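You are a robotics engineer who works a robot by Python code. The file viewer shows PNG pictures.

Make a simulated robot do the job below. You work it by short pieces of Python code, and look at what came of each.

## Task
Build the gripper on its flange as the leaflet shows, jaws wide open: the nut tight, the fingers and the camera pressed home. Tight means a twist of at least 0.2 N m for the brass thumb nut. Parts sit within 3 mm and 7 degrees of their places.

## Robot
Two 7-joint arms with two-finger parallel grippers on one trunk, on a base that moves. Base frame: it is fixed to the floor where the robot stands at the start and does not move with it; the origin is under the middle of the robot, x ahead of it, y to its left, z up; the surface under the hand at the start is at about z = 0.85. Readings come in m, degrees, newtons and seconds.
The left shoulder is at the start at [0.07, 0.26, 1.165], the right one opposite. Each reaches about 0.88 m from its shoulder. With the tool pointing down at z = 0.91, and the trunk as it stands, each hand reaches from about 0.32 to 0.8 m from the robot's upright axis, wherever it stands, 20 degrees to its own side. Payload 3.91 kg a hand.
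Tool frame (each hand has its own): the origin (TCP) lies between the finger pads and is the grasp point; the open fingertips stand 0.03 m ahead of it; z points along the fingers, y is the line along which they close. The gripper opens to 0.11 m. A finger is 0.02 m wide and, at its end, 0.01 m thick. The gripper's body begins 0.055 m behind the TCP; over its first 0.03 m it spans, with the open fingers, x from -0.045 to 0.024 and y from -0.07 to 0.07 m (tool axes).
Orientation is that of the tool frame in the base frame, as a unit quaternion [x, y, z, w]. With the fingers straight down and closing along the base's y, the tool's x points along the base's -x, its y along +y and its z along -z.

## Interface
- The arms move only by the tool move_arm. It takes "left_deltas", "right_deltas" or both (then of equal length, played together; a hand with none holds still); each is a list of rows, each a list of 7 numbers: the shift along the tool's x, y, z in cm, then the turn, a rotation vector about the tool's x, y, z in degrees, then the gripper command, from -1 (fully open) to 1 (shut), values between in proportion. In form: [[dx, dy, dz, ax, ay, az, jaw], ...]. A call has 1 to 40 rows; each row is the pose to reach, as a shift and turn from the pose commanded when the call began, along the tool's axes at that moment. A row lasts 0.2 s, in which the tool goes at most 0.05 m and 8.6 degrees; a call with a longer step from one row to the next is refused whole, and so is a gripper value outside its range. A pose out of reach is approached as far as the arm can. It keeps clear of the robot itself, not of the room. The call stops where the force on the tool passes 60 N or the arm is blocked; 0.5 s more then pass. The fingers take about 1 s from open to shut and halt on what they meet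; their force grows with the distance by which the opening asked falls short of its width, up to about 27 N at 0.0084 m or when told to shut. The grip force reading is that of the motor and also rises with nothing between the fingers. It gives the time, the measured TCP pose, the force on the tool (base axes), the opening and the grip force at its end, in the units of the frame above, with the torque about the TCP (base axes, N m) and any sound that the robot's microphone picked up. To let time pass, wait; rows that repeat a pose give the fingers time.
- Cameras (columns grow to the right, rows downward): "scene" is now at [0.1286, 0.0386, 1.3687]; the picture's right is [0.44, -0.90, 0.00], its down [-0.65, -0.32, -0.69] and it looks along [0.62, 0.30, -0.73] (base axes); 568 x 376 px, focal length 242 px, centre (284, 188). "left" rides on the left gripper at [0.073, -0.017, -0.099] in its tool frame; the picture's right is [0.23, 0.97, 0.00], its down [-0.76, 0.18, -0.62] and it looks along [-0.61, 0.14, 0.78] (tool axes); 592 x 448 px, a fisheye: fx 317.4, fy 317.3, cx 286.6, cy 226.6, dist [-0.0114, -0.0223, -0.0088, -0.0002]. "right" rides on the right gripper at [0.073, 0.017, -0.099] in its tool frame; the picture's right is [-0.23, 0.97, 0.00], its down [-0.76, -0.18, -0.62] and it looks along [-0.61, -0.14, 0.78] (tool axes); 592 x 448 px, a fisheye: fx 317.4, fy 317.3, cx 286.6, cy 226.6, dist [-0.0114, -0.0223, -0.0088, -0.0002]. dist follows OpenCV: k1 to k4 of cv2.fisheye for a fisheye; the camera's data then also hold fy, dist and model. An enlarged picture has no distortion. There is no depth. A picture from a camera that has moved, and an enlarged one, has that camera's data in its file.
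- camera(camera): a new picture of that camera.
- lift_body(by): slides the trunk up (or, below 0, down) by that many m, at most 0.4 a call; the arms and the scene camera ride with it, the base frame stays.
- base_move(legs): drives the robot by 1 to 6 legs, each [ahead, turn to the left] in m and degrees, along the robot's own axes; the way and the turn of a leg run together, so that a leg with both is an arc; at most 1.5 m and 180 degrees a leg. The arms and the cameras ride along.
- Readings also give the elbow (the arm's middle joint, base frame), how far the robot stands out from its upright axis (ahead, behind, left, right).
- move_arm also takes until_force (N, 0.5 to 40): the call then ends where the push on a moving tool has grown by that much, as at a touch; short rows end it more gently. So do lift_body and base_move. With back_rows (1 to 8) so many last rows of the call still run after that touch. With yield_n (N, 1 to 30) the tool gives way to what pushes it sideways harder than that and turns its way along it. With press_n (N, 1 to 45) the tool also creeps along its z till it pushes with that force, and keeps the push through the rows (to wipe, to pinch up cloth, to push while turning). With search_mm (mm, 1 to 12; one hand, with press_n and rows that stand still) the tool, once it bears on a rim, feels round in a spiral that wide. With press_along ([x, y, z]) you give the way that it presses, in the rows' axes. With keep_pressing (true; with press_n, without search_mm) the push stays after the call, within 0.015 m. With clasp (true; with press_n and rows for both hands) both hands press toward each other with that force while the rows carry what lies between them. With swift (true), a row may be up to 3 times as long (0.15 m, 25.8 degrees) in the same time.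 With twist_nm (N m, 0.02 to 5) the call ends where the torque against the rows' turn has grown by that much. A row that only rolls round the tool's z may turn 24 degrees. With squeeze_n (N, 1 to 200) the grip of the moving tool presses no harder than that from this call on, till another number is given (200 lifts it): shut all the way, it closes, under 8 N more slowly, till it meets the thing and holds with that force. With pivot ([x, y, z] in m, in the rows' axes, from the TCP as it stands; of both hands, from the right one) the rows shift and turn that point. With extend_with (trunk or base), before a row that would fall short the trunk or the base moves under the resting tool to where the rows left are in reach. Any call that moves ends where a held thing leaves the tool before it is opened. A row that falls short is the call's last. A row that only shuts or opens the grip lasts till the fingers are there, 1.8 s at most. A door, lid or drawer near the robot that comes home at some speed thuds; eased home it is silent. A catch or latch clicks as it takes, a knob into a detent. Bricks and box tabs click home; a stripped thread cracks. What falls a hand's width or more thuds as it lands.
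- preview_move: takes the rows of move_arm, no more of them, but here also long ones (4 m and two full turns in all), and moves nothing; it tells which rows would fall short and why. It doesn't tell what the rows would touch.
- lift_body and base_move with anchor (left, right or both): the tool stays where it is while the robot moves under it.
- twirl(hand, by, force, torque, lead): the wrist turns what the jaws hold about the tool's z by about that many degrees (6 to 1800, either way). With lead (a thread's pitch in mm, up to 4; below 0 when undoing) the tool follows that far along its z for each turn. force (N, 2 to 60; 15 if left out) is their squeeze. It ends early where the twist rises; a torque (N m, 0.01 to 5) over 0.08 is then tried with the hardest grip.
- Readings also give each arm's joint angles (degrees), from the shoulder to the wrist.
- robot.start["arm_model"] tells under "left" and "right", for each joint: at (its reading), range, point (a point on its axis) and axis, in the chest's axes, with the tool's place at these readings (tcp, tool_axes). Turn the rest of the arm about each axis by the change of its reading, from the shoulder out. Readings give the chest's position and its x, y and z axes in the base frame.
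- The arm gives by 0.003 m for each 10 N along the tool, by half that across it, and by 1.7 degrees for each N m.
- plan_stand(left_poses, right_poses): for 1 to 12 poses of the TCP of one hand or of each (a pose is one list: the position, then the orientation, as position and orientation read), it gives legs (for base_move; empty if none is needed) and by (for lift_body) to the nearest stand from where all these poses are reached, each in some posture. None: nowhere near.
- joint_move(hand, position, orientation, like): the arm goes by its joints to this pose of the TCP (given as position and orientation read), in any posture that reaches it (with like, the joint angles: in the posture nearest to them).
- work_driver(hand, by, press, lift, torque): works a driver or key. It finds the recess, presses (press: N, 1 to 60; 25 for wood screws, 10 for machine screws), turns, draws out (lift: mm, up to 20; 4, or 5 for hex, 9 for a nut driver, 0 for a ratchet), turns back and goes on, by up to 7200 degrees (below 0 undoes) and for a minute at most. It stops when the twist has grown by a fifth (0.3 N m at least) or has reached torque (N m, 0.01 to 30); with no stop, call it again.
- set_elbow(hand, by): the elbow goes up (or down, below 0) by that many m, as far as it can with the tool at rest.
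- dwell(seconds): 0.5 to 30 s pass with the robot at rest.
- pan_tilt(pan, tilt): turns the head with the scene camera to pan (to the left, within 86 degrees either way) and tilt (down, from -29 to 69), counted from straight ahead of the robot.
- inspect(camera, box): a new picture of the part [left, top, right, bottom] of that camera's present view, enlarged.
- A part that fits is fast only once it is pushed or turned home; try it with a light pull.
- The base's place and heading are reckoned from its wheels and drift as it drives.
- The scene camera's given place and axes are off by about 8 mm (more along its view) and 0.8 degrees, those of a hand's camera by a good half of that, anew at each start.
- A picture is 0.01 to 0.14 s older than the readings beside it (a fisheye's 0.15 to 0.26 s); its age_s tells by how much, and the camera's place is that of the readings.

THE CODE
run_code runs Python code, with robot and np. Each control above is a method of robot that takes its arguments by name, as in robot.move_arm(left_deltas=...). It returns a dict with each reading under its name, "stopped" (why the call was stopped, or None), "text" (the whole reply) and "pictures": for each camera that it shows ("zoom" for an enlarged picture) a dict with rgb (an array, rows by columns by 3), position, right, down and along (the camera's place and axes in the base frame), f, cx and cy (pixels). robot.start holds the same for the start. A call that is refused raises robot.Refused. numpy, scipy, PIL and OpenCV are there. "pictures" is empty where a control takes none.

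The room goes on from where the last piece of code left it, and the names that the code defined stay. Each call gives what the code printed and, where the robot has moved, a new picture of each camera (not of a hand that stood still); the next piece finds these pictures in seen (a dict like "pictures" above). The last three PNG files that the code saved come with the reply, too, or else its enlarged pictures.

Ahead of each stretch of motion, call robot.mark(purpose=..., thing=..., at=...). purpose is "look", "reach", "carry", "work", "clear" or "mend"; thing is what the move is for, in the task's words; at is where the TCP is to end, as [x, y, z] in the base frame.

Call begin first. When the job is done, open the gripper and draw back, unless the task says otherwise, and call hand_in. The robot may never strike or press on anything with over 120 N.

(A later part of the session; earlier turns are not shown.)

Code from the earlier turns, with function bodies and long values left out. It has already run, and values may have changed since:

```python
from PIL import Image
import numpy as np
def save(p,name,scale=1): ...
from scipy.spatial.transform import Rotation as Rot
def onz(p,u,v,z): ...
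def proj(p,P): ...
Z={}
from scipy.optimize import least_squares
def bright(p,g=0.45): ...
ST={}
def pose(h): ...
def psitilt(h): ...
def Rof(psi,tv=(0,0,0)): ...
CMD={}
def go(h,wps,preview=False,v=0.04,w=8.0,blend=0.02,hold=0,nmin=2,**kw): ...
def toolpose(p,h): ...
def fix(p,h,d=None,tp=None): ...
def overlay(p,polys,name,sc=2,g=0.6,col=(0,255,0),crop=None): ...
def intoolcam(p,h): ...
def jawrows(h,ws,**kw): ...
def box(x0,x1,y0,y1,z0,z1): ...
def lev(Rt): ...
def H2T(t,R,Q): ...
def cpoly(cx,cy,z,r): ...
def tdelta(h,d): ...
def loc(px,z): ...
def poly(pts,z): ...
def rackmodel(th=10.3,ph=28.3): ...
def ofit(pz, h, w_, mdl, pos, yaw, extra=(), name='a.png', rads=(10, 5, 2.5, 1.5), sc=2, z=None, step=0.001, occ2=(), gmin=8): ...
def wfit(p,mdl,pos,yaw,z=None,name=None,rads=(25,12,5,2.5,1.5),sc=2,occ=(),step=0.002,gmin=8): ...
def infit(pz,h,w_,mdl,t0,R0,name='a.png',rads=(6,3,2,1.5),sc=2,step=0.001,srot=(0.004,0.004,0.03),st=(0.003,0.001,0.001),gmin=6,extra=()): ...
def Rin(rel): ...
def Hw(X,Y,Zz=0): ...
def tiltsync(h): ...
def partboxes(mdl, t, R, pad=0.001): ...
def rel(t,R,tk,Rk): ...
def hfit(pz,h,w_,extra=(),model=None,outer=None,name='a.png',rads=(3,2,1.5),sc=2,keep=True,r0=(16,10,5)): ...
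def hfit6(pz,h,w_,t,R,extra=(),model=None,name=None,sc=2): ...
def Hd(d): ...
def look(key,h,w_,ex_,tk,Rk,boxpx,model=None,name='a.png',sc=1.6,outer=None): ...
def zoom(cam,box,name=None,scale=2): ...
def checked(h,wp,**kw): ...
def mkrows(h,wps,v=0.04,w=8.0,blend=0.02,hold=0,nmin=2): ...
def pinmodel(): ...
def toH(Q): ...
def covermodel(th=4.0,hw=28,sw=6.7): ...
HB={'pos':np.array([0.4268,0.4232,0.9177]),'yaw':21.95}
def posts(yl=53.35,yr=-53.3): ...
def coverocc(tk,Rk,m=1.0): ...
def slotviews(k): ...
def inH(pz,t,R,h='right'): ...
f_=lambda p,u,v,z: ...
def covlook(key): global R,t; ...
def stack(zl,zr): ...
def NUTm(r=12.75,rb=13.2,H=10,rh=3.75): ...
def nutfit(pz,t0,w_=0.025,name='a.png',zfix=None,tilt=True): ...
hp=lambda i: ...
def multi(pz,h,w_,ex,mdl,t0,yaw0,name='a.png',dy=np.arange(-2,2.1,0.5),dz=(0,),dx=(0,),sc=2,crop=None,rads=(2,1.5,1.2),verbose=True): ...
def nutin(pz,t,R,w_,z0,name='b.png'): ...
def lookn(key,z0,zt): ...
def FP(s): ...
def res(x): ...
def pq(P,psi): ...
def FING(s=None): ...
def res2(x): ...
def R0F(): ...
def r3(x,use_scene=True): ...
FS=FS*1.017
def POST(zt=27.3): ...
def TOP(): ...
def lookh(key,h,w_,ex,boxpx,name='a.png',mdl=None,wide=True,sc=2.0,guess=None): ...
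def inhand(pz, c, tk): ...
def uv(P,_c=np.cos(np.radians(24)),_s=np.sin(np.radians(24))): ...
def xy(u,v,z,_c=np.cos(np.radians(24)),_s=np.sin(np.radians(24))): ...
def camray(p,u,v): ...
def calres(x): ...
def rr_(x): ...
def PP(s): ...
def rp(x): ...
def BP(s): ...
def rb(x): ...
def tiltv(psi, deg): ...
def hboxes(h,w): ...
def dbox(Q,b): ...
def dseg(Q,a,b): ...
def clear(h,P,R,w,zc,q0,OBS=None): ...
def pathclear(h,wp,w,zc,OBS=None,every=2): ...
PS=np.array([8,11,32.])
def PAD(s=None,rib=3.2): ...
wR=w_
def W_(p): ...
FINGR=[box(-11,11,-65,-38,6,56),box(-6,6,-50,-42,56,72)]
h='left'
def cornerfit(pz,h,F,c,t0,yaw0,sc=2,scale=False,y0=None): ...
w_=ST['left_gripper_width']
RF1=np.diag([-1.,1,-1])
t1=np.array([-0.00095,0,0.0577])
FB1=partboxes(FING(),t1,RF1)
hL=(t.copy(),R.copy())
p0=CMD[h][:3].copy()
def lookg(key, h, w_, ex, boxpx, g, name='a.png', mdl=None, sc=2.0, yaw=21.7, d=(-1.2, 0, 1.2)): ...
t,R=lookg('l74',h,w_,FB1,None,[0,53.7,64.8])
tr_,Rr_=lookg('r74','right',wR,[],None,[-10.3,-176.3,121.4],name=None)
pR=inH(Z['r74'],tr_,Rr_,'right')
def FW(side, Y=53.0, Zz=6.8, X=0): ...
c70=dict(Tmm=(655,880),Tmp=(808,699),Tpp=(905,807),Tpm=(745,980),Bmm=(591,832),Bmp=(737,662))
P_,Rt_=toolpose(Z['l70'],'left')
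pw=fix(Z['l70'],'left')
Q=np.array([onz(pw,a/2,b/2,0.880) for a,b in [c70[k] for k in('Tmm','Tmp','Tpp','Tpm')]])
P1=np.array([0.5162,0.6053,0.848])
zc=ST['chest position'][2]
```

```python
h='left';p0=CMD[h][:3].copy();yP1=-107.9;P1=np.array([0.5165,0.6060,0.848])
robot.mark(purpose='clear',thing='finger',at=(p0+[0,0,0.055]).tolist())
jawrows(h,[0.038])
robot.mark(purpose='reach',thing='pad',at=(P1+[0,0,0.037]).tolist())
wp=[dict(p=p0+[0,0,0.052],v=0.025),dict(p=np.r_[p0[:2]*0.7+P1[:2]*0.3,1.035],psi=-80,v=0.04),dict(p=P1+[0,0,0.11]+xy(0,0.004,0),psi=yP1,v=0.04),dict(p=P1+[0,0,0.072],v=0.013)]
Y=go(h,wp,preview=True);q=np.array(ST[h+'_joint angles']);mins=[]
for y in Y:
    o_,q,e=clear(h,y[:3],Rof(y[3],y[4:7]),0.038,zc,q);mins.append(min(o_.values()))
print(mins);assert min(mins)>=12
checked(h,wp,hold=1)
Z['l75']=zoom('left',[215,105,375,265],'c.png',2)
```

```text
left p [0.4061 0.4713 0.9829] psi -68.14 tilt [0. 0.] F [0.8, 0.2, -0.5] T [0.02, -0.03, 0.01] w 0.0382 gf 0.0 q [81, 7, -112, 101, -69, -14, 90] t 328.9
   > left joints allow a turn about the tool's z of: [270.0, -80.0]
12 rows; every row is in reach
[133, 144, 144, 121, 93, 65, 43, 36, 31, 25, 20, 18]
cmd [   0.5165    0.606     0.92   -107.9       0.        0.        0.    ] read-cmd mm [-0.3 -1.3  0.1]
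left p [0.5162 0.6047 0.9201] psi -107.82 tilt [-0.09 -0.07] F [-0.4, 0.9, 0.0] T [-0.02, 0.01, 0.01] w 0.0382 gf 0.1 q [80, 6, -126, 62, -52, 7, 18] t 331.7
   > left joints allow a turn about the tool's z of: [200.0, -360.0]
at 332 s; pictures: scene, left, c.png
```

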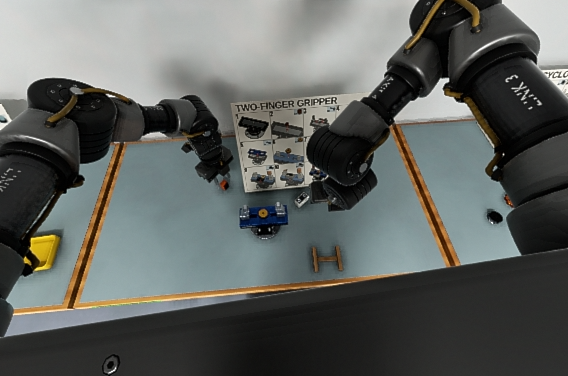

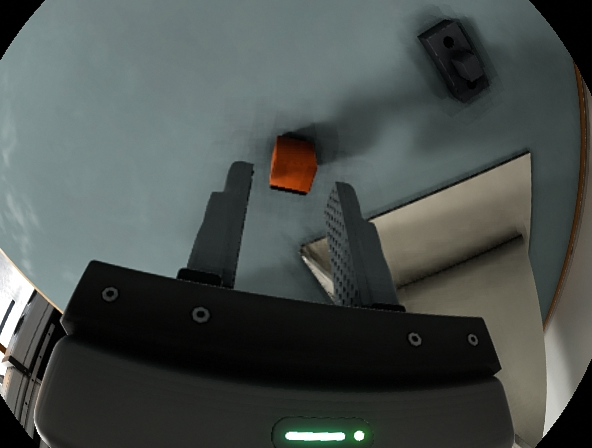

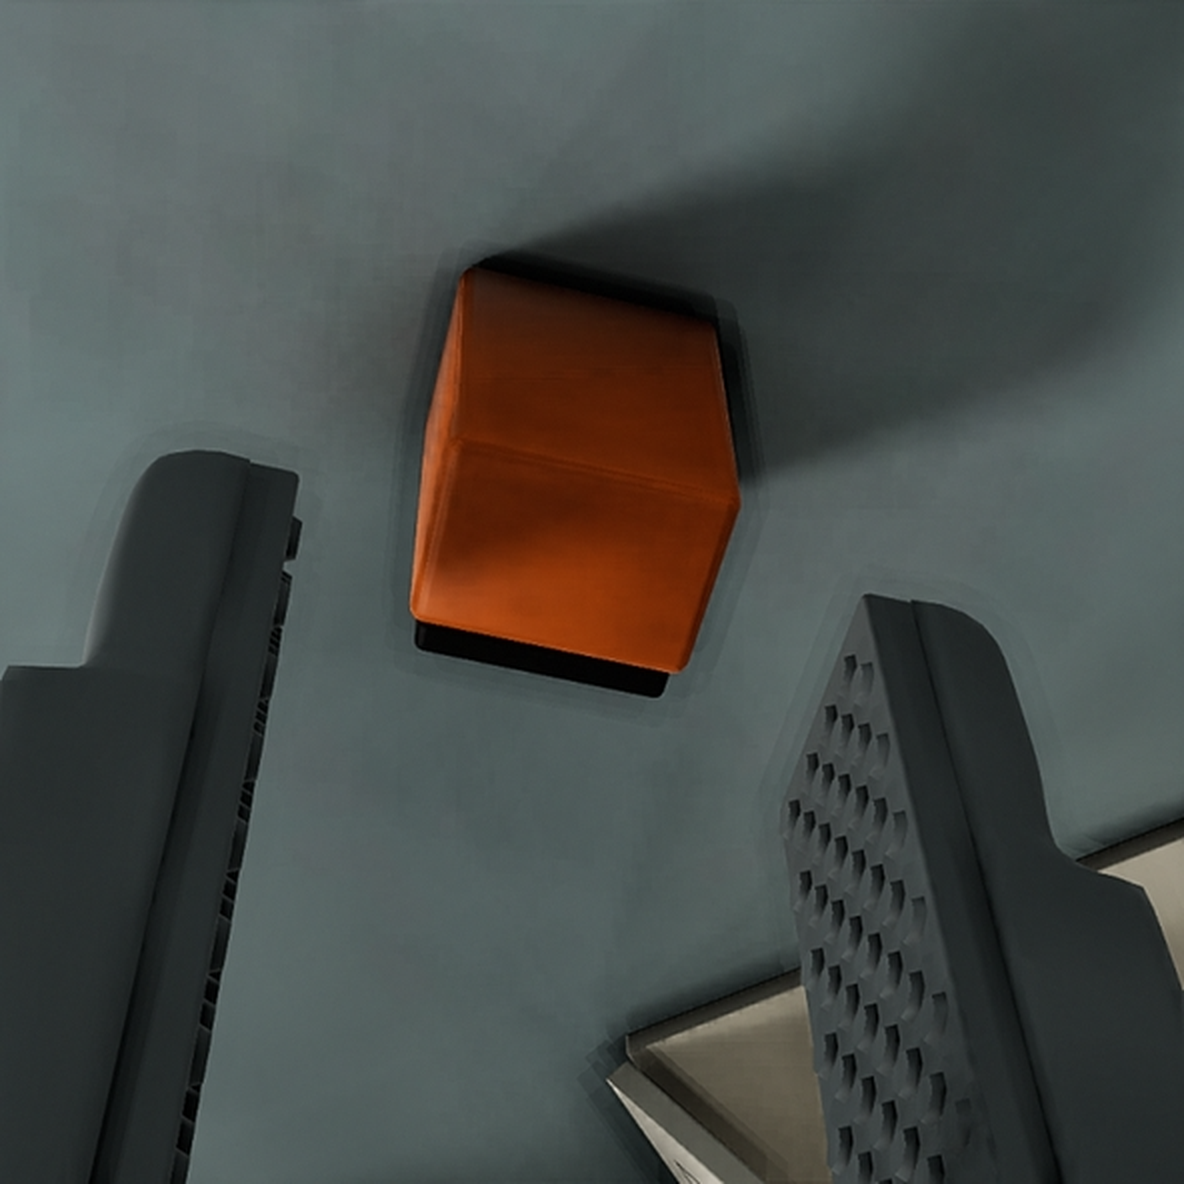

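```python
c75=dict(Bmm=(465,264),Bmp=(716,321),Tmm=(455,437),Tmp=(743,499),Tpp=(683,675),Tpm=(407,615))
pt=intoolcam(Z['l75'],h);P_,Rt_=toolpose(Z['l75'],h);zt=(P_[2]+pose(h)[0][2]+CMD[h][2])/3-0.8475
def f_(x):
    t,R=lev(Rt_)(np.r_[x[:2]/1000,zt,np.radians(x[2])]);F=PP(x[3:6]);return np.concatenate([proj(pt,t+R@F[k])*2-np.array(v) for k,v in c75.items()])
s5=least_squares(f_,[0,0,-108,8,11,32]);print(zt,np.round(s5.x,2),np.std(s5.fun),psitilt(h))
dx,dy=s5.x[:2];assert abs(dx)<4 and abs(dy)<3
dpsi=s5.x[2]-np.degrees(np.arctan2(-Rt_[1,0],-Rt_[0,0]));print(dpsi)
dz=zt*1000-37
p0=CMD[h][:3].copy()
go(h,[dict(p=p0+tdelta(h,[dx-1.0,dy,dz-16]),psi=CMD[h][3]+dpsi,v=0.011),dict(p=p0+tdelta(h,[dx-1.0,dy,dz]),v=0.007)],blend=0.002)
jawrows(h,[0.0],squeeze_n=18);wL=ST['left_gripper_width']
Z['l76']=zoom('left',[215,125,375,285],'c.png',2)
```

```text
0.07192896445530483 [   1.92    0.85 -108.25    7.73   10.8    31.03] 1.1949282941572714 (np.float64(-107.8188655321162), array([-0.0926, -0.0675, -0.    ]))
-0.47038853623321586
cmd [   0.5176    0.6066    0.8851 -108.3704    0.        0.        0.    ] read-cmd mm [-0.7 -0.2 -0.7]
left p [0.5169 0.6064 0.8844] psi -108.39 tilt [-0.09 -0.07] F [-0.2, 0.4, -0.1] T [0.0, 0.01, -0.01] w 0.0382 gf 0.0 q [75, 3, -128, 54, -50, 9, 15] t 333.3
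   > left joints allow a turn about the tool's z of: [200.0, -340.0]
left p [0.517  0.6065 0.8855] psi -108.23 tilt [-0.07  0.09] F [-0.2, -0.2, 0.2] T [0.0, 0.01, -0.01] w 0.0218 gf 16.1 q [75, 3, -128, 54, -50, 9, 15] t 334.4
   > left joints allow a turn about the tool's z of: [200.0, -340.0]
at 334 s; pictures: scene, left, c.png
```

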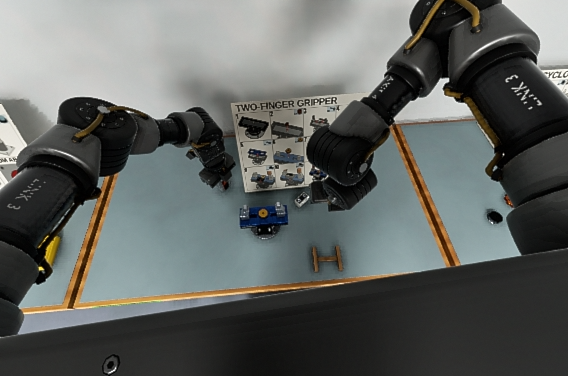

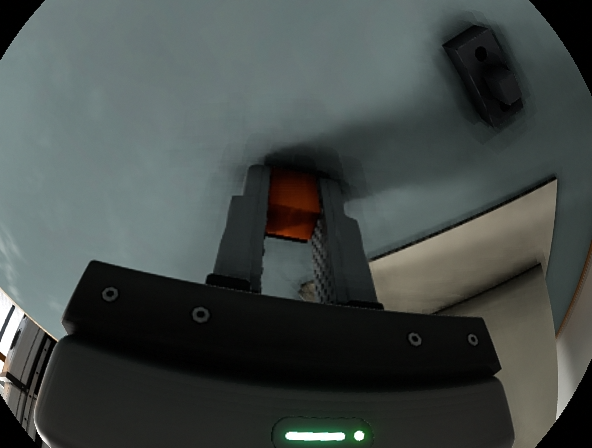

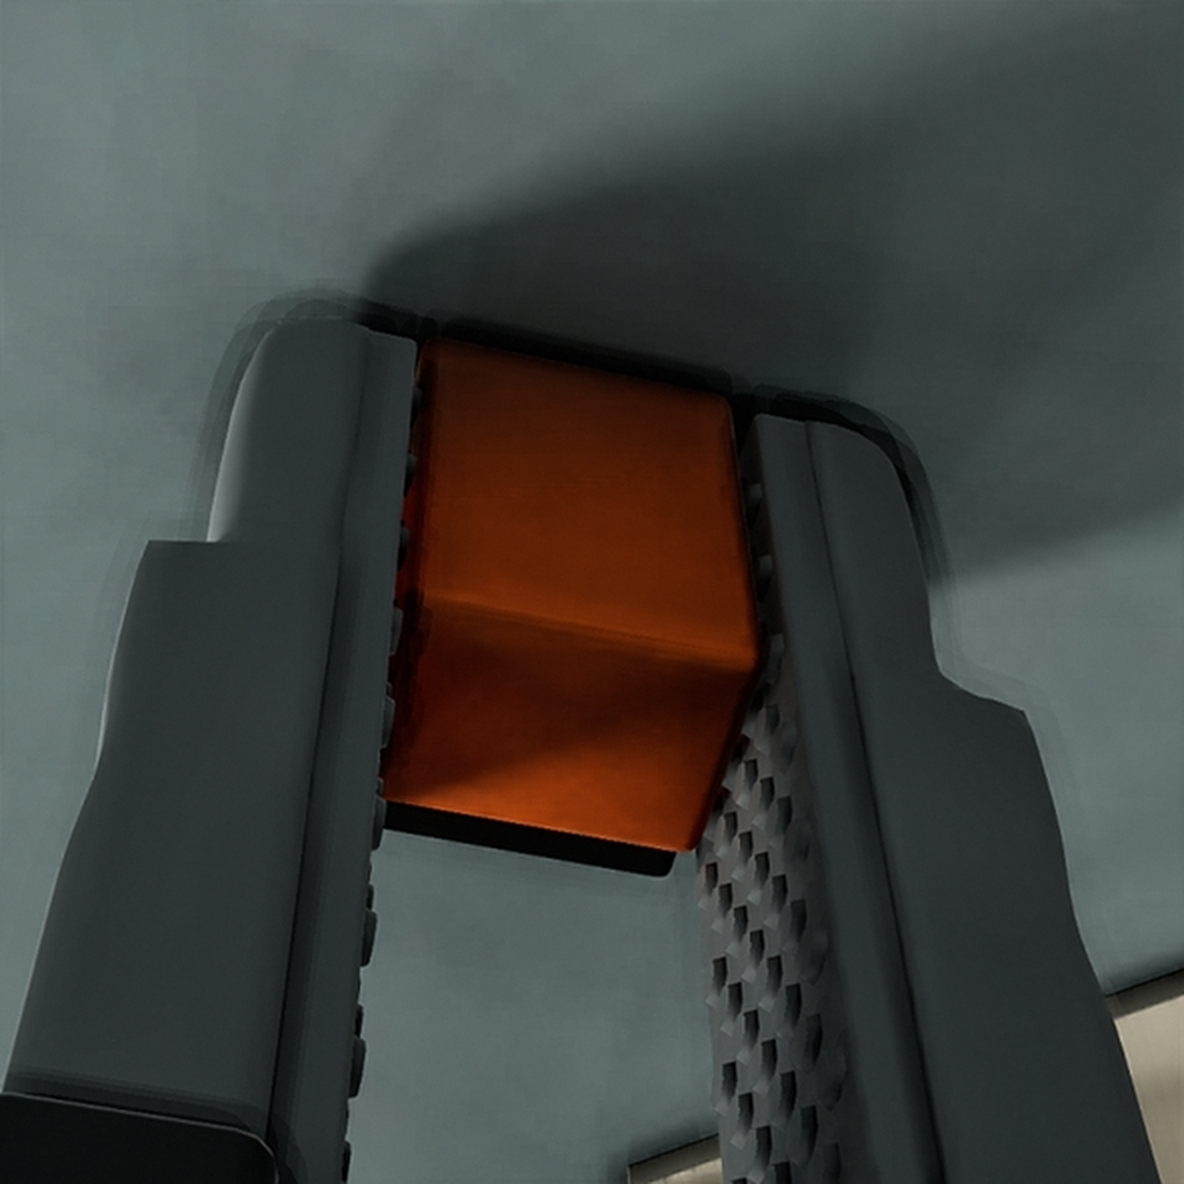

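```python
PS=np.array([7.75,10.8,31.1])
c76=dict(Bmm=(424,336),Bmp=(731,397),Tmp=(763,657),Tpp=(692,854))
tq,Rq,yw=cornerfit(Z['l76'],h,PP(PS),c76,[0,0,37],-108.3)
tq2,Rq2,yw=cornerfit(Z['l76'],h,PP(PS),c76,[0,0,37],-108.3,scale=True,y0=0)
tQ=(tq+tq2)/2*[1,0,1];RQ=np.diag([-1.,1,-1]);assert abs(tq[2]-0.037)<0.003
psiP=HB['yaw']-90.15
HLb=np.array([-0.0013,-0.0008,-0.001])   # where the left arm's readings put the housing, against HB
seat=Hw(0,45.5,55.8)+HLb-Rof(psiP)@tQ
robot.mark(purpose='carry',thing='pad',at=seat.tolist())
tgt=seat+[0,0,0.0162+0.007];p0=CMD[h][:3].copy()
wp=[dict(p=p0+[0,0,0.05]+xy(0,0.003,0),v=0.025),dict(p=np.r_[p0[:2]*0.72+tgt[:2]*0.28,1.03]+xy(0,0.006,0),psi=-95,v=0.04),dict(p=np.r_[tgt[:2],1.058],psi=psiP,v=0.04),dict(p=tgt,v=0.009)]
Y=go(h,wp,preview=True);q=np.array(ST[h+'_joint angles']);mins=[]
for y in Y:
    o_,q,e=clear(h,y[:3],Rof(y[3],y[4:7]),0.022,zc,q);mins.append(min(o_.values()))
print(mins);assert min(mins)>=11
checked(h,wp,hold=1)
QB=partboxes(PAD(),tQ,RQ)
FINGL=[box(-11,11,40,65,6,32),box(-9,9,38,62,32,56),box(-6,6,41,50,56,72)];EXTRA=FINGR+FINGL
t,R=lookg('l77',h,wL,QB,[190,60,400,270],[0,45.5-tQ[0]*1000,79+tQ[2]*1000],d=(-1.5,0,1.5));rel(t,R,tQ,RQ);save(Z['l77'],'c.png',2)
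```

```text
in tool [   0.182   -0.327   35.248 -107.678    1.   ] rms 1.82 base [0.5164 0.6067 0.8474] psi -108.34
in tool [  -1.125   -0.      37.474 -107.678    1.016] rms 1.72 base [0.5164 0.6053 0.8452] psi -108.34
12 rows; every row is in reach
[14, 20, 34, 48, 68, 92, 120, 151, 168, 166, 161, 159]
cmd [  0.4083   0.465    1.0321 -68.2      0.       0.       0.    ] read-cmd mm [ 0.1  0.6 -0.9]
left p [0.4084 0.4656 1.0312] psi -68.40 tilt [0.03 0.25] F [-0.2, 0.0, 0.2] T [0.0, 0.03, -0.02] w 0.0218 gf 15.9 q [90, 6, -114, 107, -67, -7, 96] t 337.2
   > left joints allow a turn about the tool's z of: [280.0, -80.0]
best: tool in housing [ -0.43  46.43 113.18] housing [0.4249 0.4241 0.9165] yaw 22.10 e 0.14 n 121
part in housing mm [-0.57 46.03 76.82] rpy [ -0.2    0.11 -90.56]
at 337 s; pictures: scene, left, a.png, c.png
```

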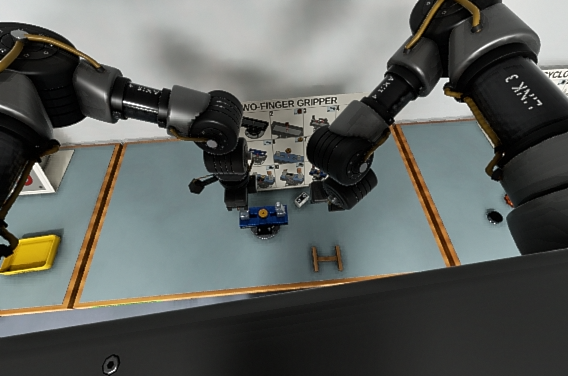

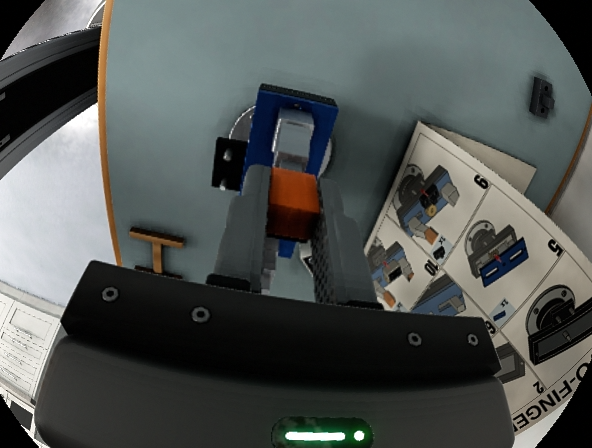

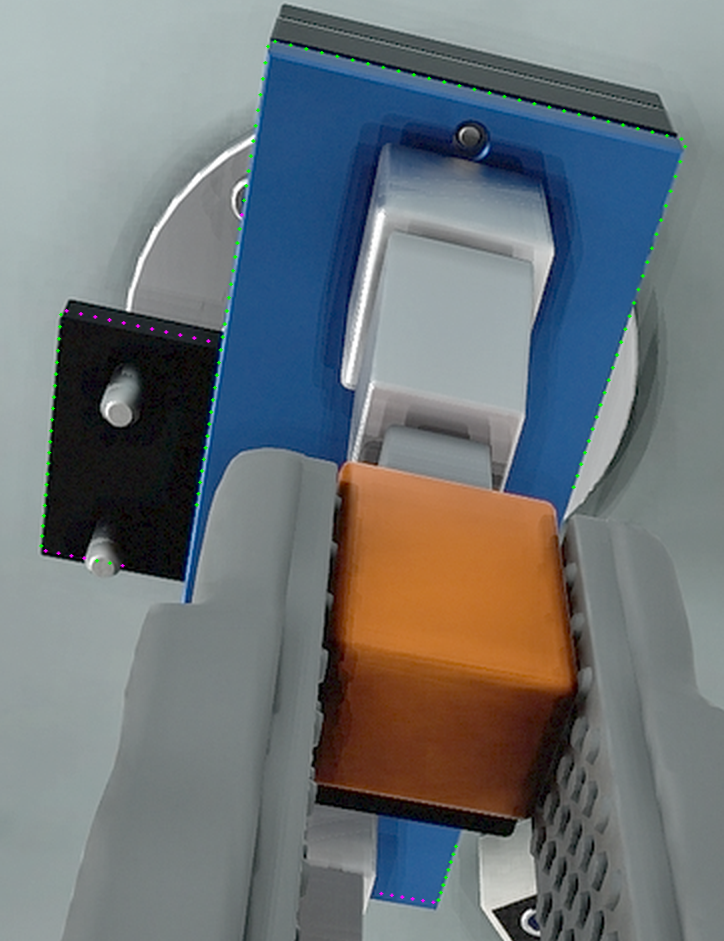

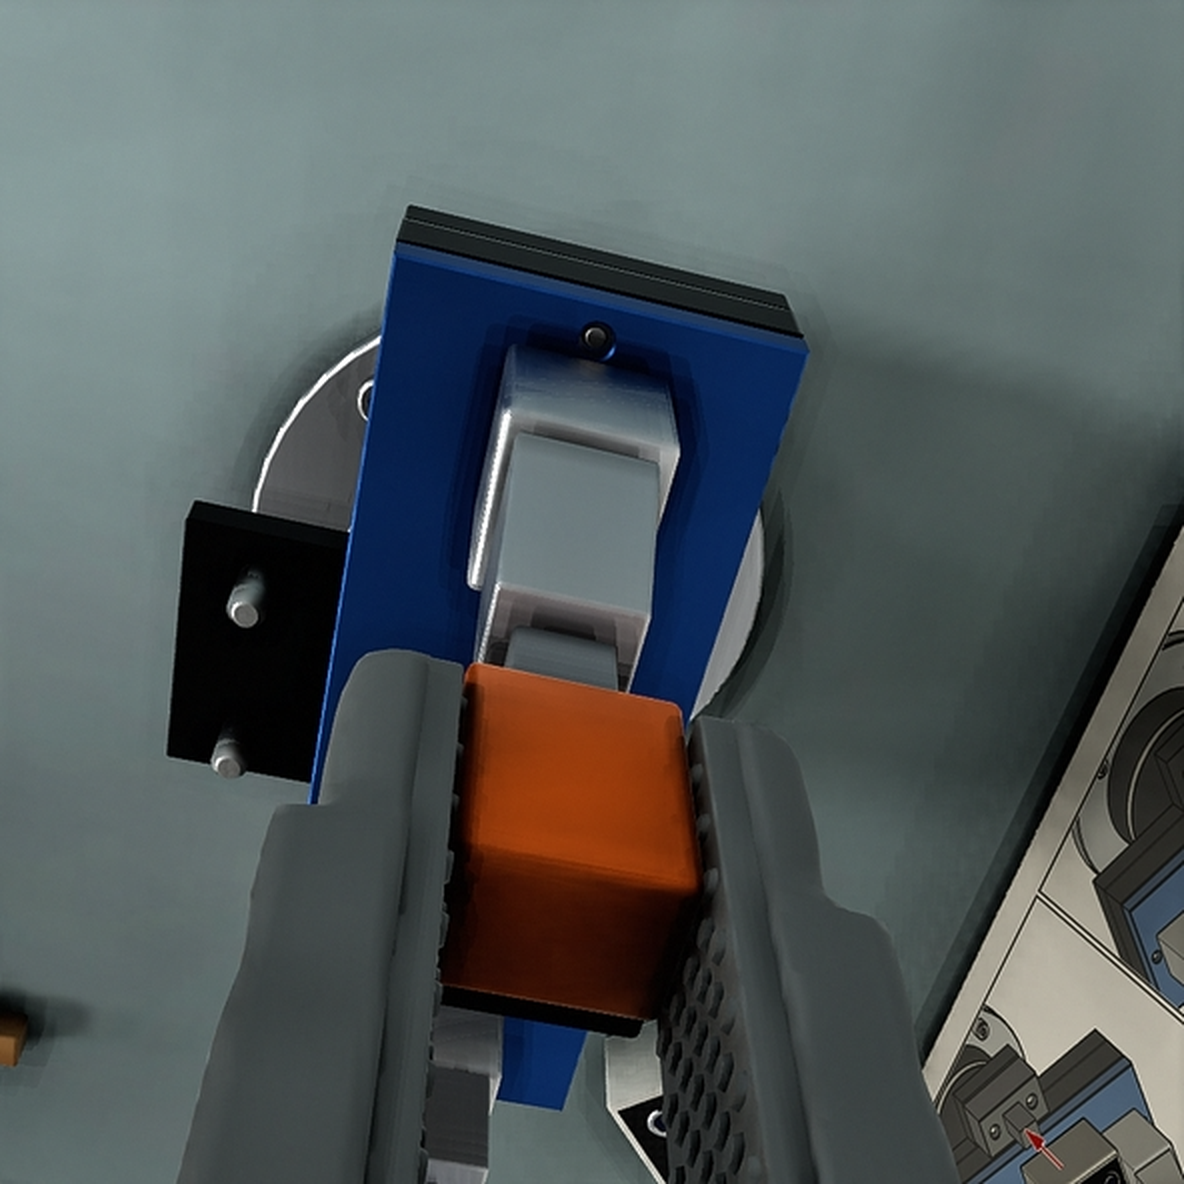

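```python
Z['l77b']=zoom('left',[245,95,345,195],'a.png',2)
P_,Rt_=toolpose(robot.camera(camera='right')['pictures']['right'],'right')
pr=robot.camera(camera='right')['pictures']['right'];print(proj(fix(pr,'right'),Hw(0,45.5,75)))
u_=proj(fix(pr,'right'),Hw(0,45.5,70))
Z['r77']=zoom('right',[max(u_[0]-40,0),u_[1]-40,max(u_[0]-40,0)+90,u_[1]+40],'b.png',2)
```

```text
[ 35.2924 247.5378]
at 337 s; pictures: a.png, b.png
```

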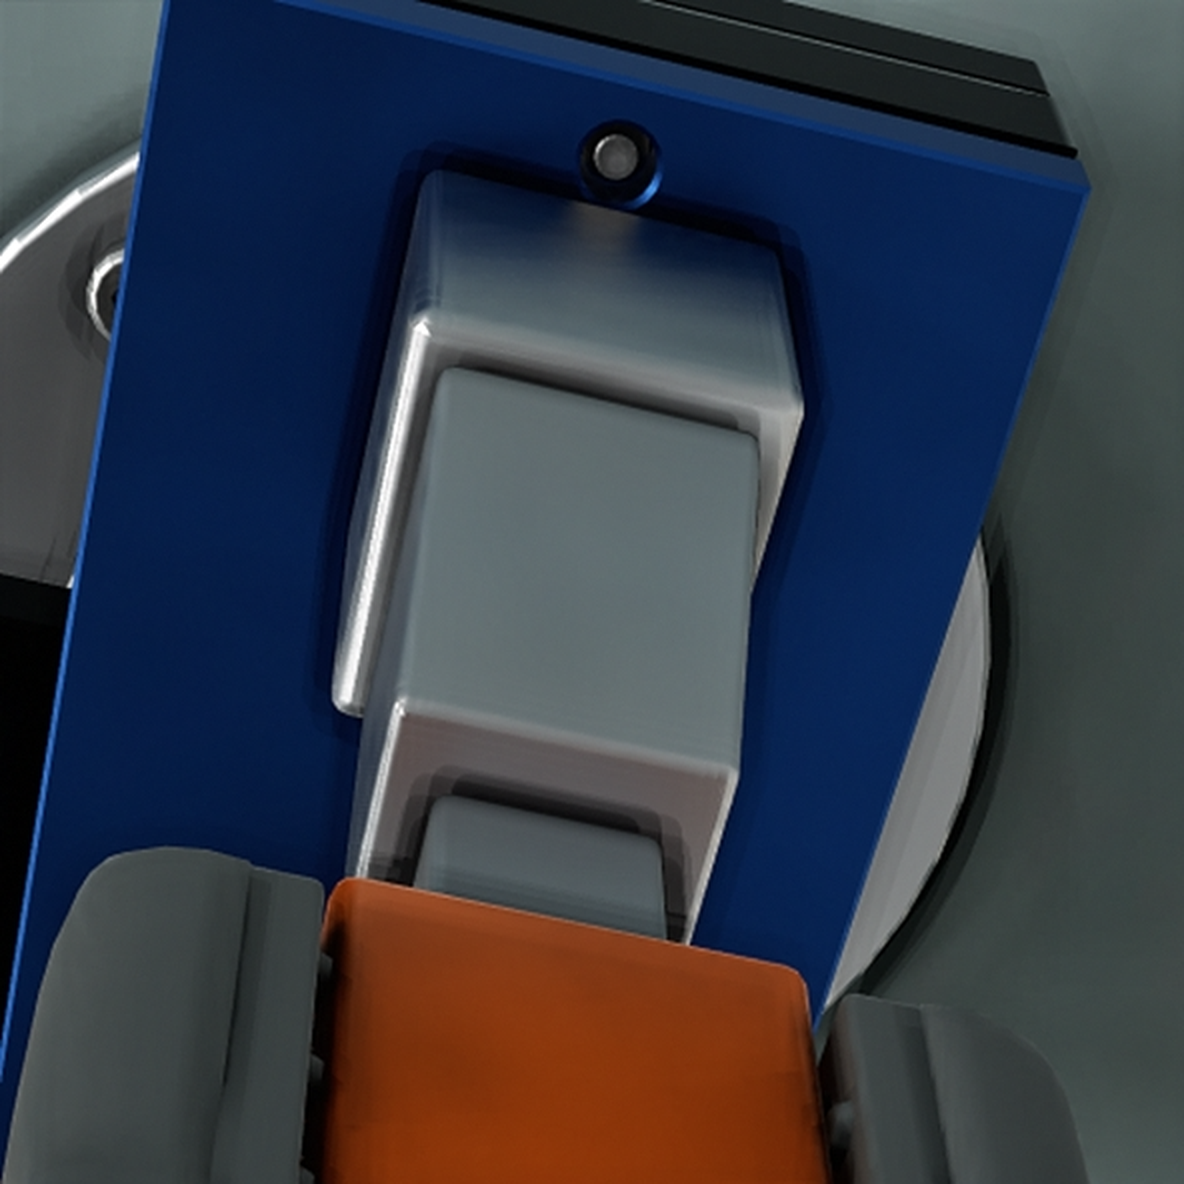

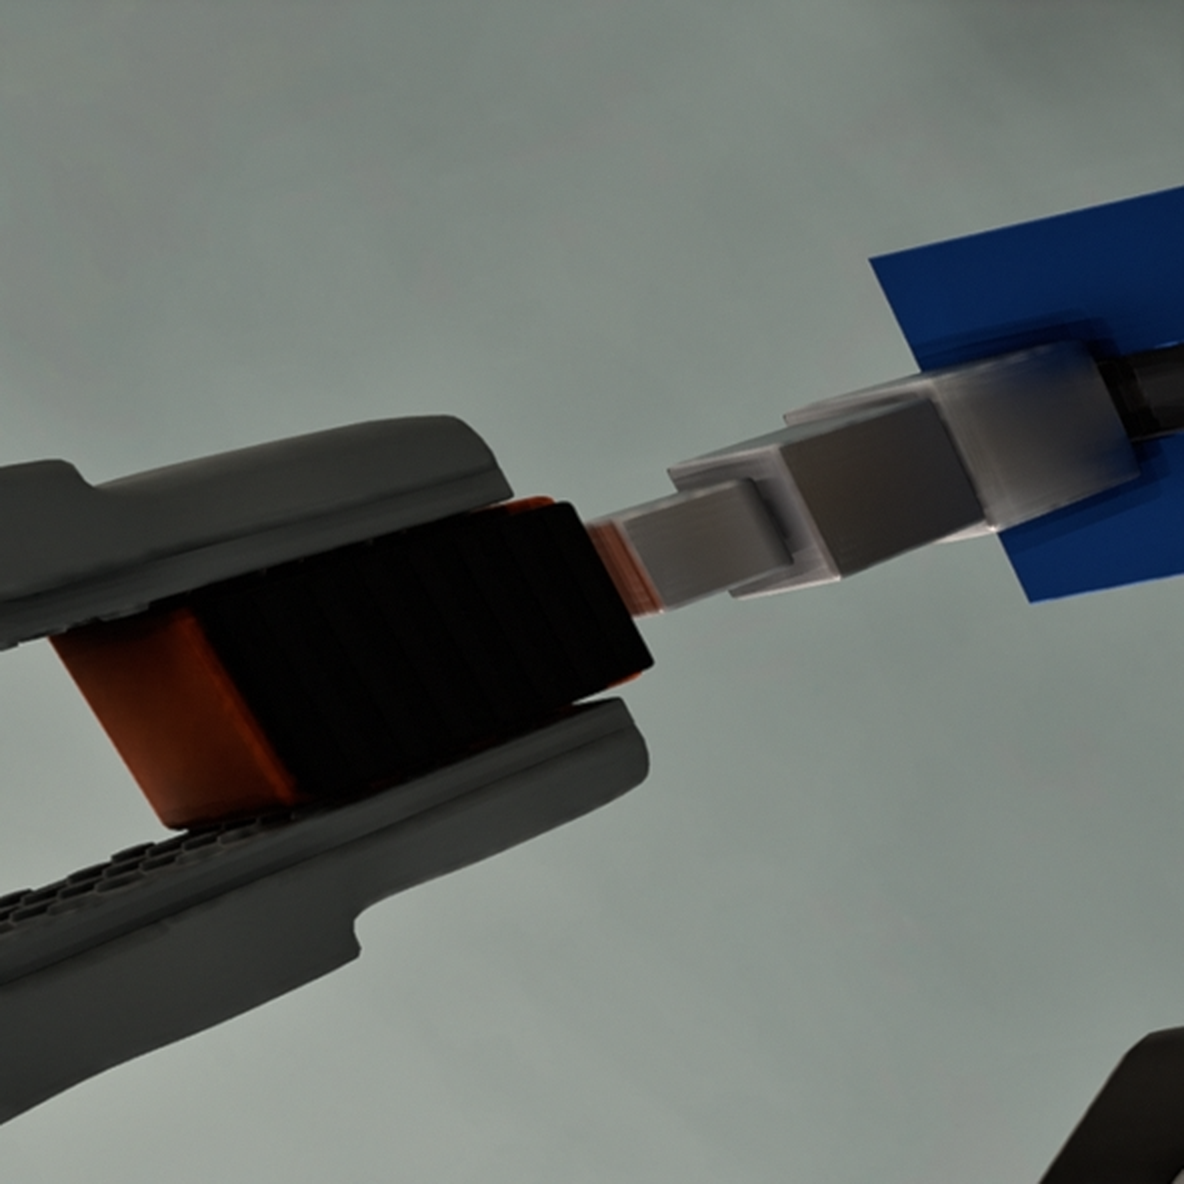

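```python
def FPQ():
    F=FP(FS)
    for k in ('mm','mp','pm','pp'): q=F['P'+k].copy();q[2]=F['V'+k][2];F['Q'+k]=q
    return F
def twoview(views,FA,FB,posA,yawA,tB0,yawB0=0.):
    # views: (picture with base pose, scale, corners of A, corners of B); returns B's place in A's frame
    def f(x):
        o=[];RB=Rot.from_euler('z',x[3],degrees=True).as_matrix()
        for i,(p,k_,ca,cb) in enumerate(views):
            y=x[4+4*i:8+4*i];RA=Rot.from_euler('z',yawA+y[3],degrees=True).as_matrix();PA=posA+y[:3]/1000
            o+=[proj(p,PA+RA@FA[k])*k_-np.array(v) for k,v in ca.items()]+[proj(p,PA+RA@(x[:3]/1000+RB@FB[k]))*k_-np.array(v) for k,v in cb.items()]+[y[:3]/3,y[3:]/0.5]
        return np.concatenate(o)
    s=least_squares(f,np.r_[tB0,yawB0,np.zeros(4*len(views))]);sd=np.sqrt(np.diag(np.linalg.inv(s.jac.T@s.jac)))*np.std(s.fun)
    print('B in A',np.round(s.x[:4],2),'sd',np.round(sd[:4],2),'cams',np.round(s.x[4:],1),'rms %.2f'%np.std(s.fun));return s.x
vL=(fix(Z['l77b'],'left'),2,dict(Bmm=(427,165),Bmp=(778,247),Tmm=(420,318),Tmp=(806,408),Tpm=(331,708),Umm=(444,363),Ump=(759,434),Vmm=(396,698),Vmp=(742,768),Qmm=(438,793),Qmp=(660,838)),dict(Bmm=(335,874),Bmp=(805,970)))
vR=(fix(Z['r77'],'right'),2,dict(Bpp=(1085,340),Bpm=(1139,474),Tpp=(930,378),Tpm=(994,533),Tmp=(782,416),Vpp=(776,444),Vpm=(840,579),Vmp=(666,470),Vmm=(731,598),Ppp=(621,518),Ppm=(663,613)),dict(Tmp=(48,636),Tmm=(167,830),Tpp=(190,607),Tpm=(297,806),Bpp=(551,493),Bpm=(640,679)))
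x=twoview([vL,vR],FPQ(),PP(PS),Hw(0,52.6,6.8),HB['yaw']-90.2,[7,0,72])
print('peg centre',(FS[9]+FS[10])/2,'top',FS[12])
tf,Rf,yw=cornerfit(Z['l77b'],'left',FPQ(),vL[2],[7,0,108],-68.2);print('pad in finger by the left camera alone',np.round(Rf.T@(tQ-tf)*1000,2))
```

```text
B in A [ 5.02 -0.51 71.57 -0.19] sd [0.15 0.11 0.21 0.49] cams [-2.  -0.1 -1.5  0.2  0.4  2.4 -0.1 -1.5] rms 3.27
peg centre 7.112486773542077 top 65.22836348966885
in tool [  4.985   0.414 106.802 -68.115   1.   ] rms 3.78 base [0.4051 0.4718 0.9229] psi -68.46
pad in finger by the left camera alone [ 5.59 -0.2  70.43]
at 337 s; pictures: none, as the robot has not moved
```

```python
p0=CMD[h][:3].copy()
go(h,[dict(p=p0+Hd([0.35,-1.6,-4]),v=0.0025),dict(p=p0+Hd([0.35,-1.6,-9]),v=0.0014),dict(p=p0+Hd([0.35,-1.6,-18]),v=0.003),dict(p=p0+Hd([0.35,-1.6,-27]),v=0.0018)],blend=0.001,until_force=5)
CMD[h][4:7]=0;print((CMD[h][:3]-p0)*1000)
Z['l78b']=zoom('left',[245,105,345,205],'a.png',1.5)
Z['r78']=zoom('right',[0,u_[1]-45,100,u_[1]+35],'b.png',1.5)
```

```text
[synced] stopped: stopped in row 13 (left hand): the force on the tool changed by as much as was asked; the commanded pose now lies on the row's line, as far along as the tool got
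left p [0.4093 0.4641 1.0122] psi -68.40 tilt [0.03 0.25] F [-0.9, -0.3, 0.8] T [0.03, -0.01, 0.02] w 0.0218 gf 15.7 q [87, 5, -115, 105, -66, -9, 94] t 340.2
   > left joints allow a turn about the tool's z of: [270.0, -80.0]
   > stopped in row 13 (left hand): the force on the tool changed by as much as was asked; the commanded pose now lies on the row's line, as far along as the tool got
[  0.9828  -0.9392 -19.8614]
at 340 s; pictures: scene, left, a.png, b.png
```

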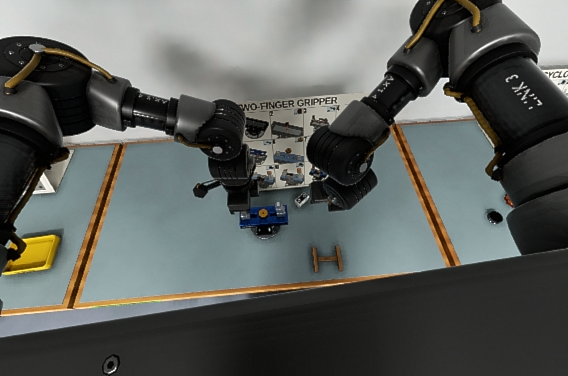

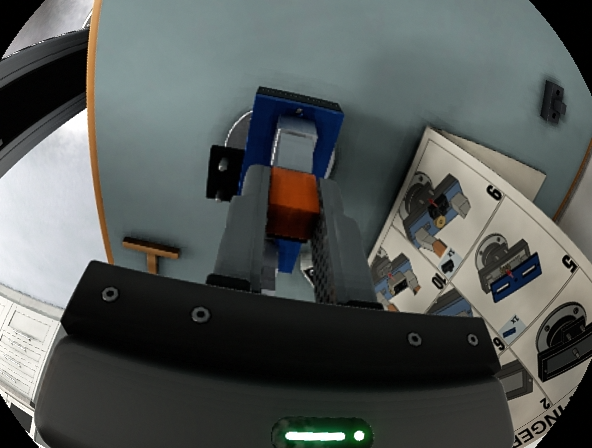

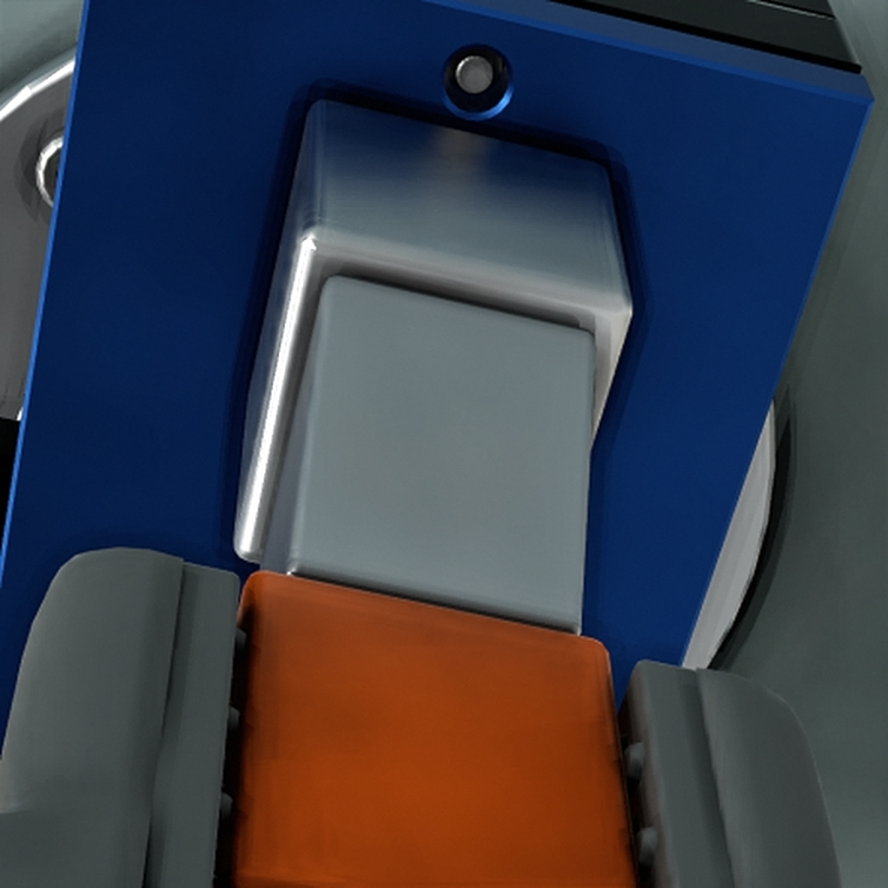

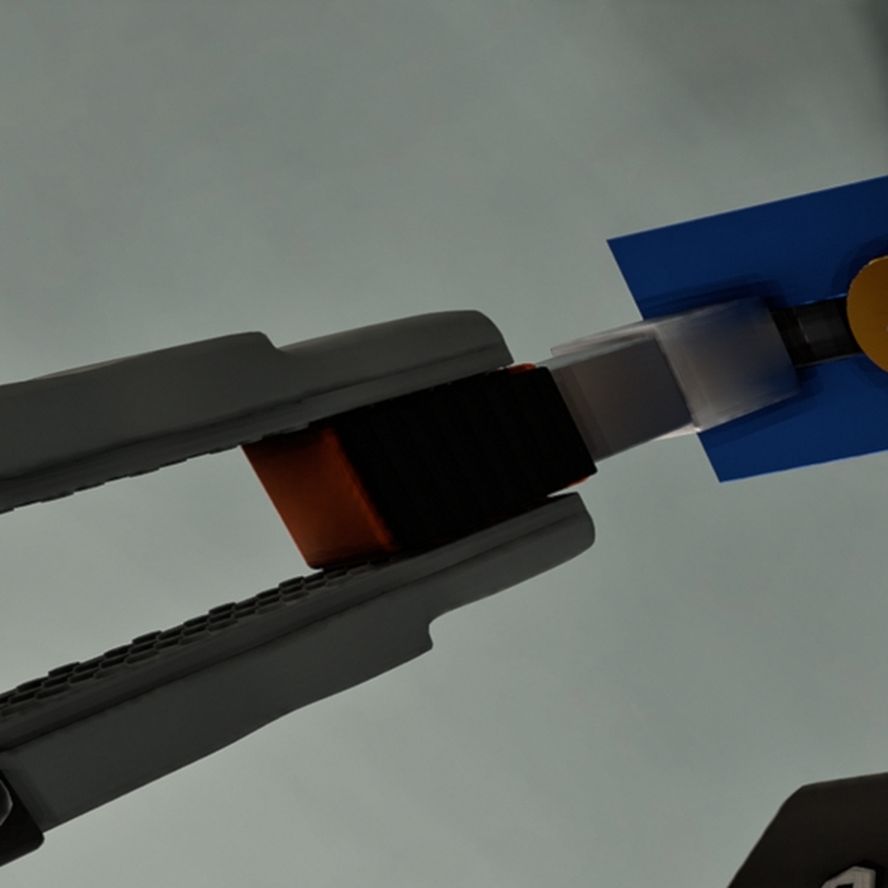

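```python
vL=(fix(Z['l78b'],'left'),1.5,dict(Bmm=(314,96),Bmp=(607,163),Tmm=(309,238),Tmp=(635,312),Tpm=(233,556),Umm=(329,273),Ump=(597,331)),dict(Bmm=(251,569),Bmp=(609,641)))
vR=(fix(Z['r78'],'right'),1.5,dict(Bpp=(765,296),Bpm=(801,392),Tpp=(652,322),Tpm=(698,432),Tmp=(551,348)),dict(Tmp=(242,446),Tmm=(311,571),Tpp=(331,427),Tpm=(397,553),Bpp=(534,362),Bpm=(588,481)))
x=twoview([vL,vR],FPQ(),PP(PS),Hw(0,52.6,6.8),HB['yaw']-90.2,[7,0,50]);print('shoulder',FS[8])
# plan the bracket grasp
B0=np.array([0.6125,0.6650,0.848]);yB=37.2
for nm,psi in (('cam toward bracket +x',yB-180),('cam toward bracket -x',yB-360),('cam +y',yB-90),('cam -y',yB-270)):
    for dg in (0,-8,8):
        R_=Rof(psi,tiltv(psi,dg));G=B0+[0,0,0.003]-0.030*R_[:,2]
        print(nm,round(psi),dg,*clear('left',G,R_,0.06,zc,[70,5,-130,30,-50,10,psi+120]))
```

```text
B in A [ 6.67 -0.3  49.99  0.22] sd [0.22 0.16 0.37 0.64] cams [ 0.  -2.   1.7  0.   0.4  1.6 -0.5 -1.2] rms 2.94
shoulder 49.04443917167639
cam toward bracket +x -143 0 {'fing': 88, 'rail': 66, 'hous': 45, 'bulge': 57, 'cam': 103, 'wrist': 37, 'j6': 44, 'j5': 63, 'fore': 73} [68, -8, -147, 15, -38, 35, -22] 0.032
cam toward bracket +x -143 -8 {'fing': 79, 'rail': 56, 'hous': 30, 'bulge': 49, 'cam': 88, 'wrist': 31, 'j6': 32, 'j5': 57, 'fore': 67} [67, -10, -147, 14, -38, 29, -22] 0.0137
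cam toward bracket +x -143 8 {'fing': 98, 'rail': 78, 'hous': 62, 'bulge': 67, 'cam': 120, 'wrist': 49, 'j6': 55, 'j5': 69, 'fore': 79} [69, -7, -147, 16, -37, 40, -22] 0.0514
cam toward bracket -x -323 0 {'fing': 88, 'rail': 66, 'hous': 45, 'bulge': 103, 'cam': 24, 'wrist': 37, 'j6': 45, 'j5': 86, 'fore': 96} [78, -2, -147, 45, -29, 18, -172] 0.0797
cam toward bracket -x -323 -8 {'fing': 98, 'rail': 78, 'hous': 62, 'bulge': 119, 'cam': 27, 'wrist': 49, 'j6': 56, 'j5': 90, 'fore': 100} [77, -1, -147, 40, -26, 28, -172] 0.0912
cam toward bracket -x -323 8 {'fing': 79, 'rail': 56, 'hous': 30, 'bulge': 88, 'cam': 22, 'wrist': 31, 'j6': 39, 'j5': 85, 'fore': 95} [79, -3, -147, 49, -32, 8, -172] 0.0685
cam +y -53 0 {'fing': 76, 'rail': 55, 'hous': 47, 'bulge': 58, 'cam': 95, 'wrist': 37, 'j6': 44, 'j5': 63, 'fore': 73} [68, -8, -147, 15, -38, 35, 68] 0.0321
cam +y -53 -8 {'fing': 69, 'rail': 47, 'hous': 30, 'bulge': 57, 'cam': 73, 'wrist': 18, 'j6': 27, 'j5': 54, 'fore': 64} [68, -11, -147, 16, -44, 30, 66] 0.0451
cam +y -53 8 {'fing': 84, 'rail': 67, 'hous': 66, 'bulge': 67, 'cam': 113, 'wrist': 59, 'j6': 66, 'j5': 79, 'fore': 89} [67, -6, -147, 14, -30, 40, 70] 0.021
cam -y -233 0 {'fing': 76, 'rail': 55, 'hous': 47, 'bulge': 104, 'cam': 53, 'wrist': 37, 'j6': 44, 'j5': 63, 'fore': 73} [68, -8, -147, 15, -38, 35, -112] 0.0321
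cam -y -233 -8 {'fing': 84, 'rail': 67, 'hous': 66, 'bulge': 121, 'cam': 47, 'wrist': 59, 'j6': 66, 'j5': 79, 'fore': 89} [67, -6, -147, 14, -30, 40, -110] 0.021
cam -y -233 8 {'fing': 69, 'rail': 47, 'hous': 30, 'bulge': 88, 'cam': 57, 'wrist': 18, 'j6': 27, 'j5': 54, 'fore': 64} [68, -11, -147, 16, -44, 30, -114] 0.0451
at 340 s; pictures: none, as the robot has not moved
```

```python
psiB=yB-180
def bgrasp(B,psi,dg,hh=0.0068):
    R_=Rof(psi,tiltv(psi,dg));return B+[0,0,hh]-0.030*R_[:,2],R_
for dg in (-16,-19,-22,-25):
    G,R_=bgrasp(B0,psiB,dg);print(dg,*clear('left',G,R_,0.06,zc,[70,5,-130,30,-50,10,-22]))
GB,RB_=bgrasp(B0,psiB,-22);tvB=tiltv(psiB,-22)
h='left';p0=CMD[h][:3].copy()
wp=[dict(p=p0+[0,0,0.042],v=0.022),dict(p=xy(0.64,0.33,1.05),psi=-100,tilt=tiltv(psiB,-8),v=0.04),dict(p=GB-0.07*RB_[:,2]+xy(0,0.012,0),psi=psiB,tilt=tvB,v=0.04),dict(p=GB-0.035*RB_[:,2],v=0.012)]
pathclear(h,wp+[dict(p=GB,v=0.02)],0.06,zc)
```

```text
-16 {'fing': 70, 'rail': 45, 'hous': 18, 'bulge': 44, 'cam': 76, 'wrist': 28, 'j6': 24, 'j5': 56, 'fore': 66} [68, -8, -133, 20, -43, 12, -30] 0.0
-19 {'fing': 67, 'rail': 42, 'hous': 15, 'bulge': 43, 'cam': 73, 'wrist': 27, 'j6': 25, 'j5': 63, 'fore': 73} [70, -4, -130, 31, -42, 2, -28] 0.0
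-22 {'fing': 65, 'rail': 39, 'hous': 13, 'bulge': 42, 'cam': 70, 'wrist': 26, 'j6': 27, 'j5': 69, 'fore': 79} [70, -2, -127, 37, -41, -5, -27] 0.0
-25 {'fing': 62, 'rail': 37, 'hous': 12, 'bulge': 41, 'cam': 68, 'wrist': 26, 'j6': 30, 'j5': 74, 'fore': 84} [71, 0, -128, 41, -39, -10, -25] 0.0
18 rows; every row is in reach
[0.563 0.258 1.023] -68 fing 138 [88, 5, -114, 106, -67, -9, 96] 0.0
[0.573 0.267 1.053] -72 fing 144 [91, 7, -113, 108, -68, -6, 92] 0.0
[0.609 0.3   1.052] -87 fing 114 [93, 10, -116, 106, -66, -8, 72] 0.0
[0.648 0.331 1.044] -102 fing 86 [94, 13, -120, 102, -62, -10, 50] 0.0
[0.7   0.342 1.01 ] -117 fing 41 [91, 11, -125, 91, -56, -12, 27] 0.0
[0.753 0.353 0.975] -131 fing 31 [88, 8, -130, 77, -48, -12, 6] 0.0
[0.794 0.36  0.943] -142 rail 21 [84, 3, -136, 64, -41, -9, -10] 0.0
[0.804 0.355 0.922] -143 rail 14 [80, 1, -137, 56, -39, -6, -12] 0.0
[0.815 0.355 0.892] -143 hous 13 [75, -2, -138, 44, -37, -2, -16] 0.0
at 340 s; pictures: scene
```

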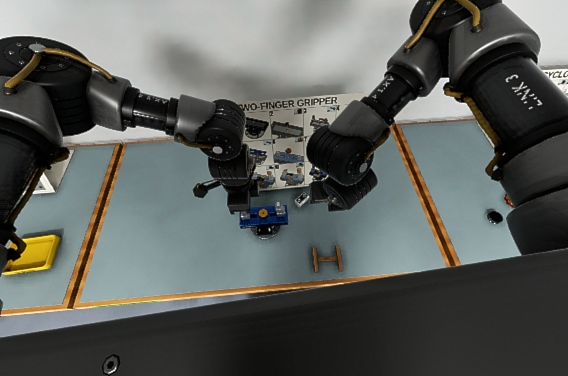

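```python
LEAN=-19;GB,RB_=bgrasp(B0,psiB,LEAN);tvB=tiltv(psiB,LEAN)
robot.mark(purpose='clear',thing='pad',at=(p0+[0,0,0.042]).tolist())
jawrows(h,[0.060])
robot.mark(purpose='reach',thing='camera bracket',at=GB.tolist())
wp=[dict(p=p0+[0,0,0.042],v=0.022),dict(p=xy(0.64,0.335,1.05),psi=-100,tilt=tiltv(psiB,-7),v=0.04),dict(p=GB-0.07*RB_[:,2]+xy(0,0.014,0),psi=psiB,tilt=tvB,v=0.04),dict(p=GB-0.035*RB_[:,2]+xy(0,0.002,0),v=0.012)]
checked(h,wp,hold=1)
Z['l79']=zoom('left',[215,85,375,245]);Image.fromarray(bright(Z['l79'],0.45)).resize((1184,1184),Image.LANCZOS).save('c.png')
Z['r79']=zoom('right',[5,165,205,285],'b.png',2)
```

```text
left p [0.4094 0.4641 1.012 ] psi -68.40 tilt [0.03 0.25] F [0.1, 0.5, -0.4] T [0.0, -0.01, -0.01] w 0.0598 gf 0.0 q [87, 5, -115, 105, -66, -9, 94] t 341.1
   > left joints allow a turn about the tool's z of: [270.0, -80.0]
cmd [   0.5948    0.654     0.9163 -142.8      11.4874  -15.1341   -0.    ] read-cmd mm [-0.   0.5 -2.5]
left p [0.5948 0.6545 0.9138] psi -142.76 tilt [ 11.44 -15.21] F [-0.2, 0.7, -1.1] T [0.0, 0.0, 0.0] w 0.0598 gf 0.1 q [76, 3, -124, 48, -46, -6, -25] t 344.8
   > left joints allow a turn about the tool's z of: [160.0, -360.0]
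at 345 s; pictures: scene, left, c.png, b.png
```

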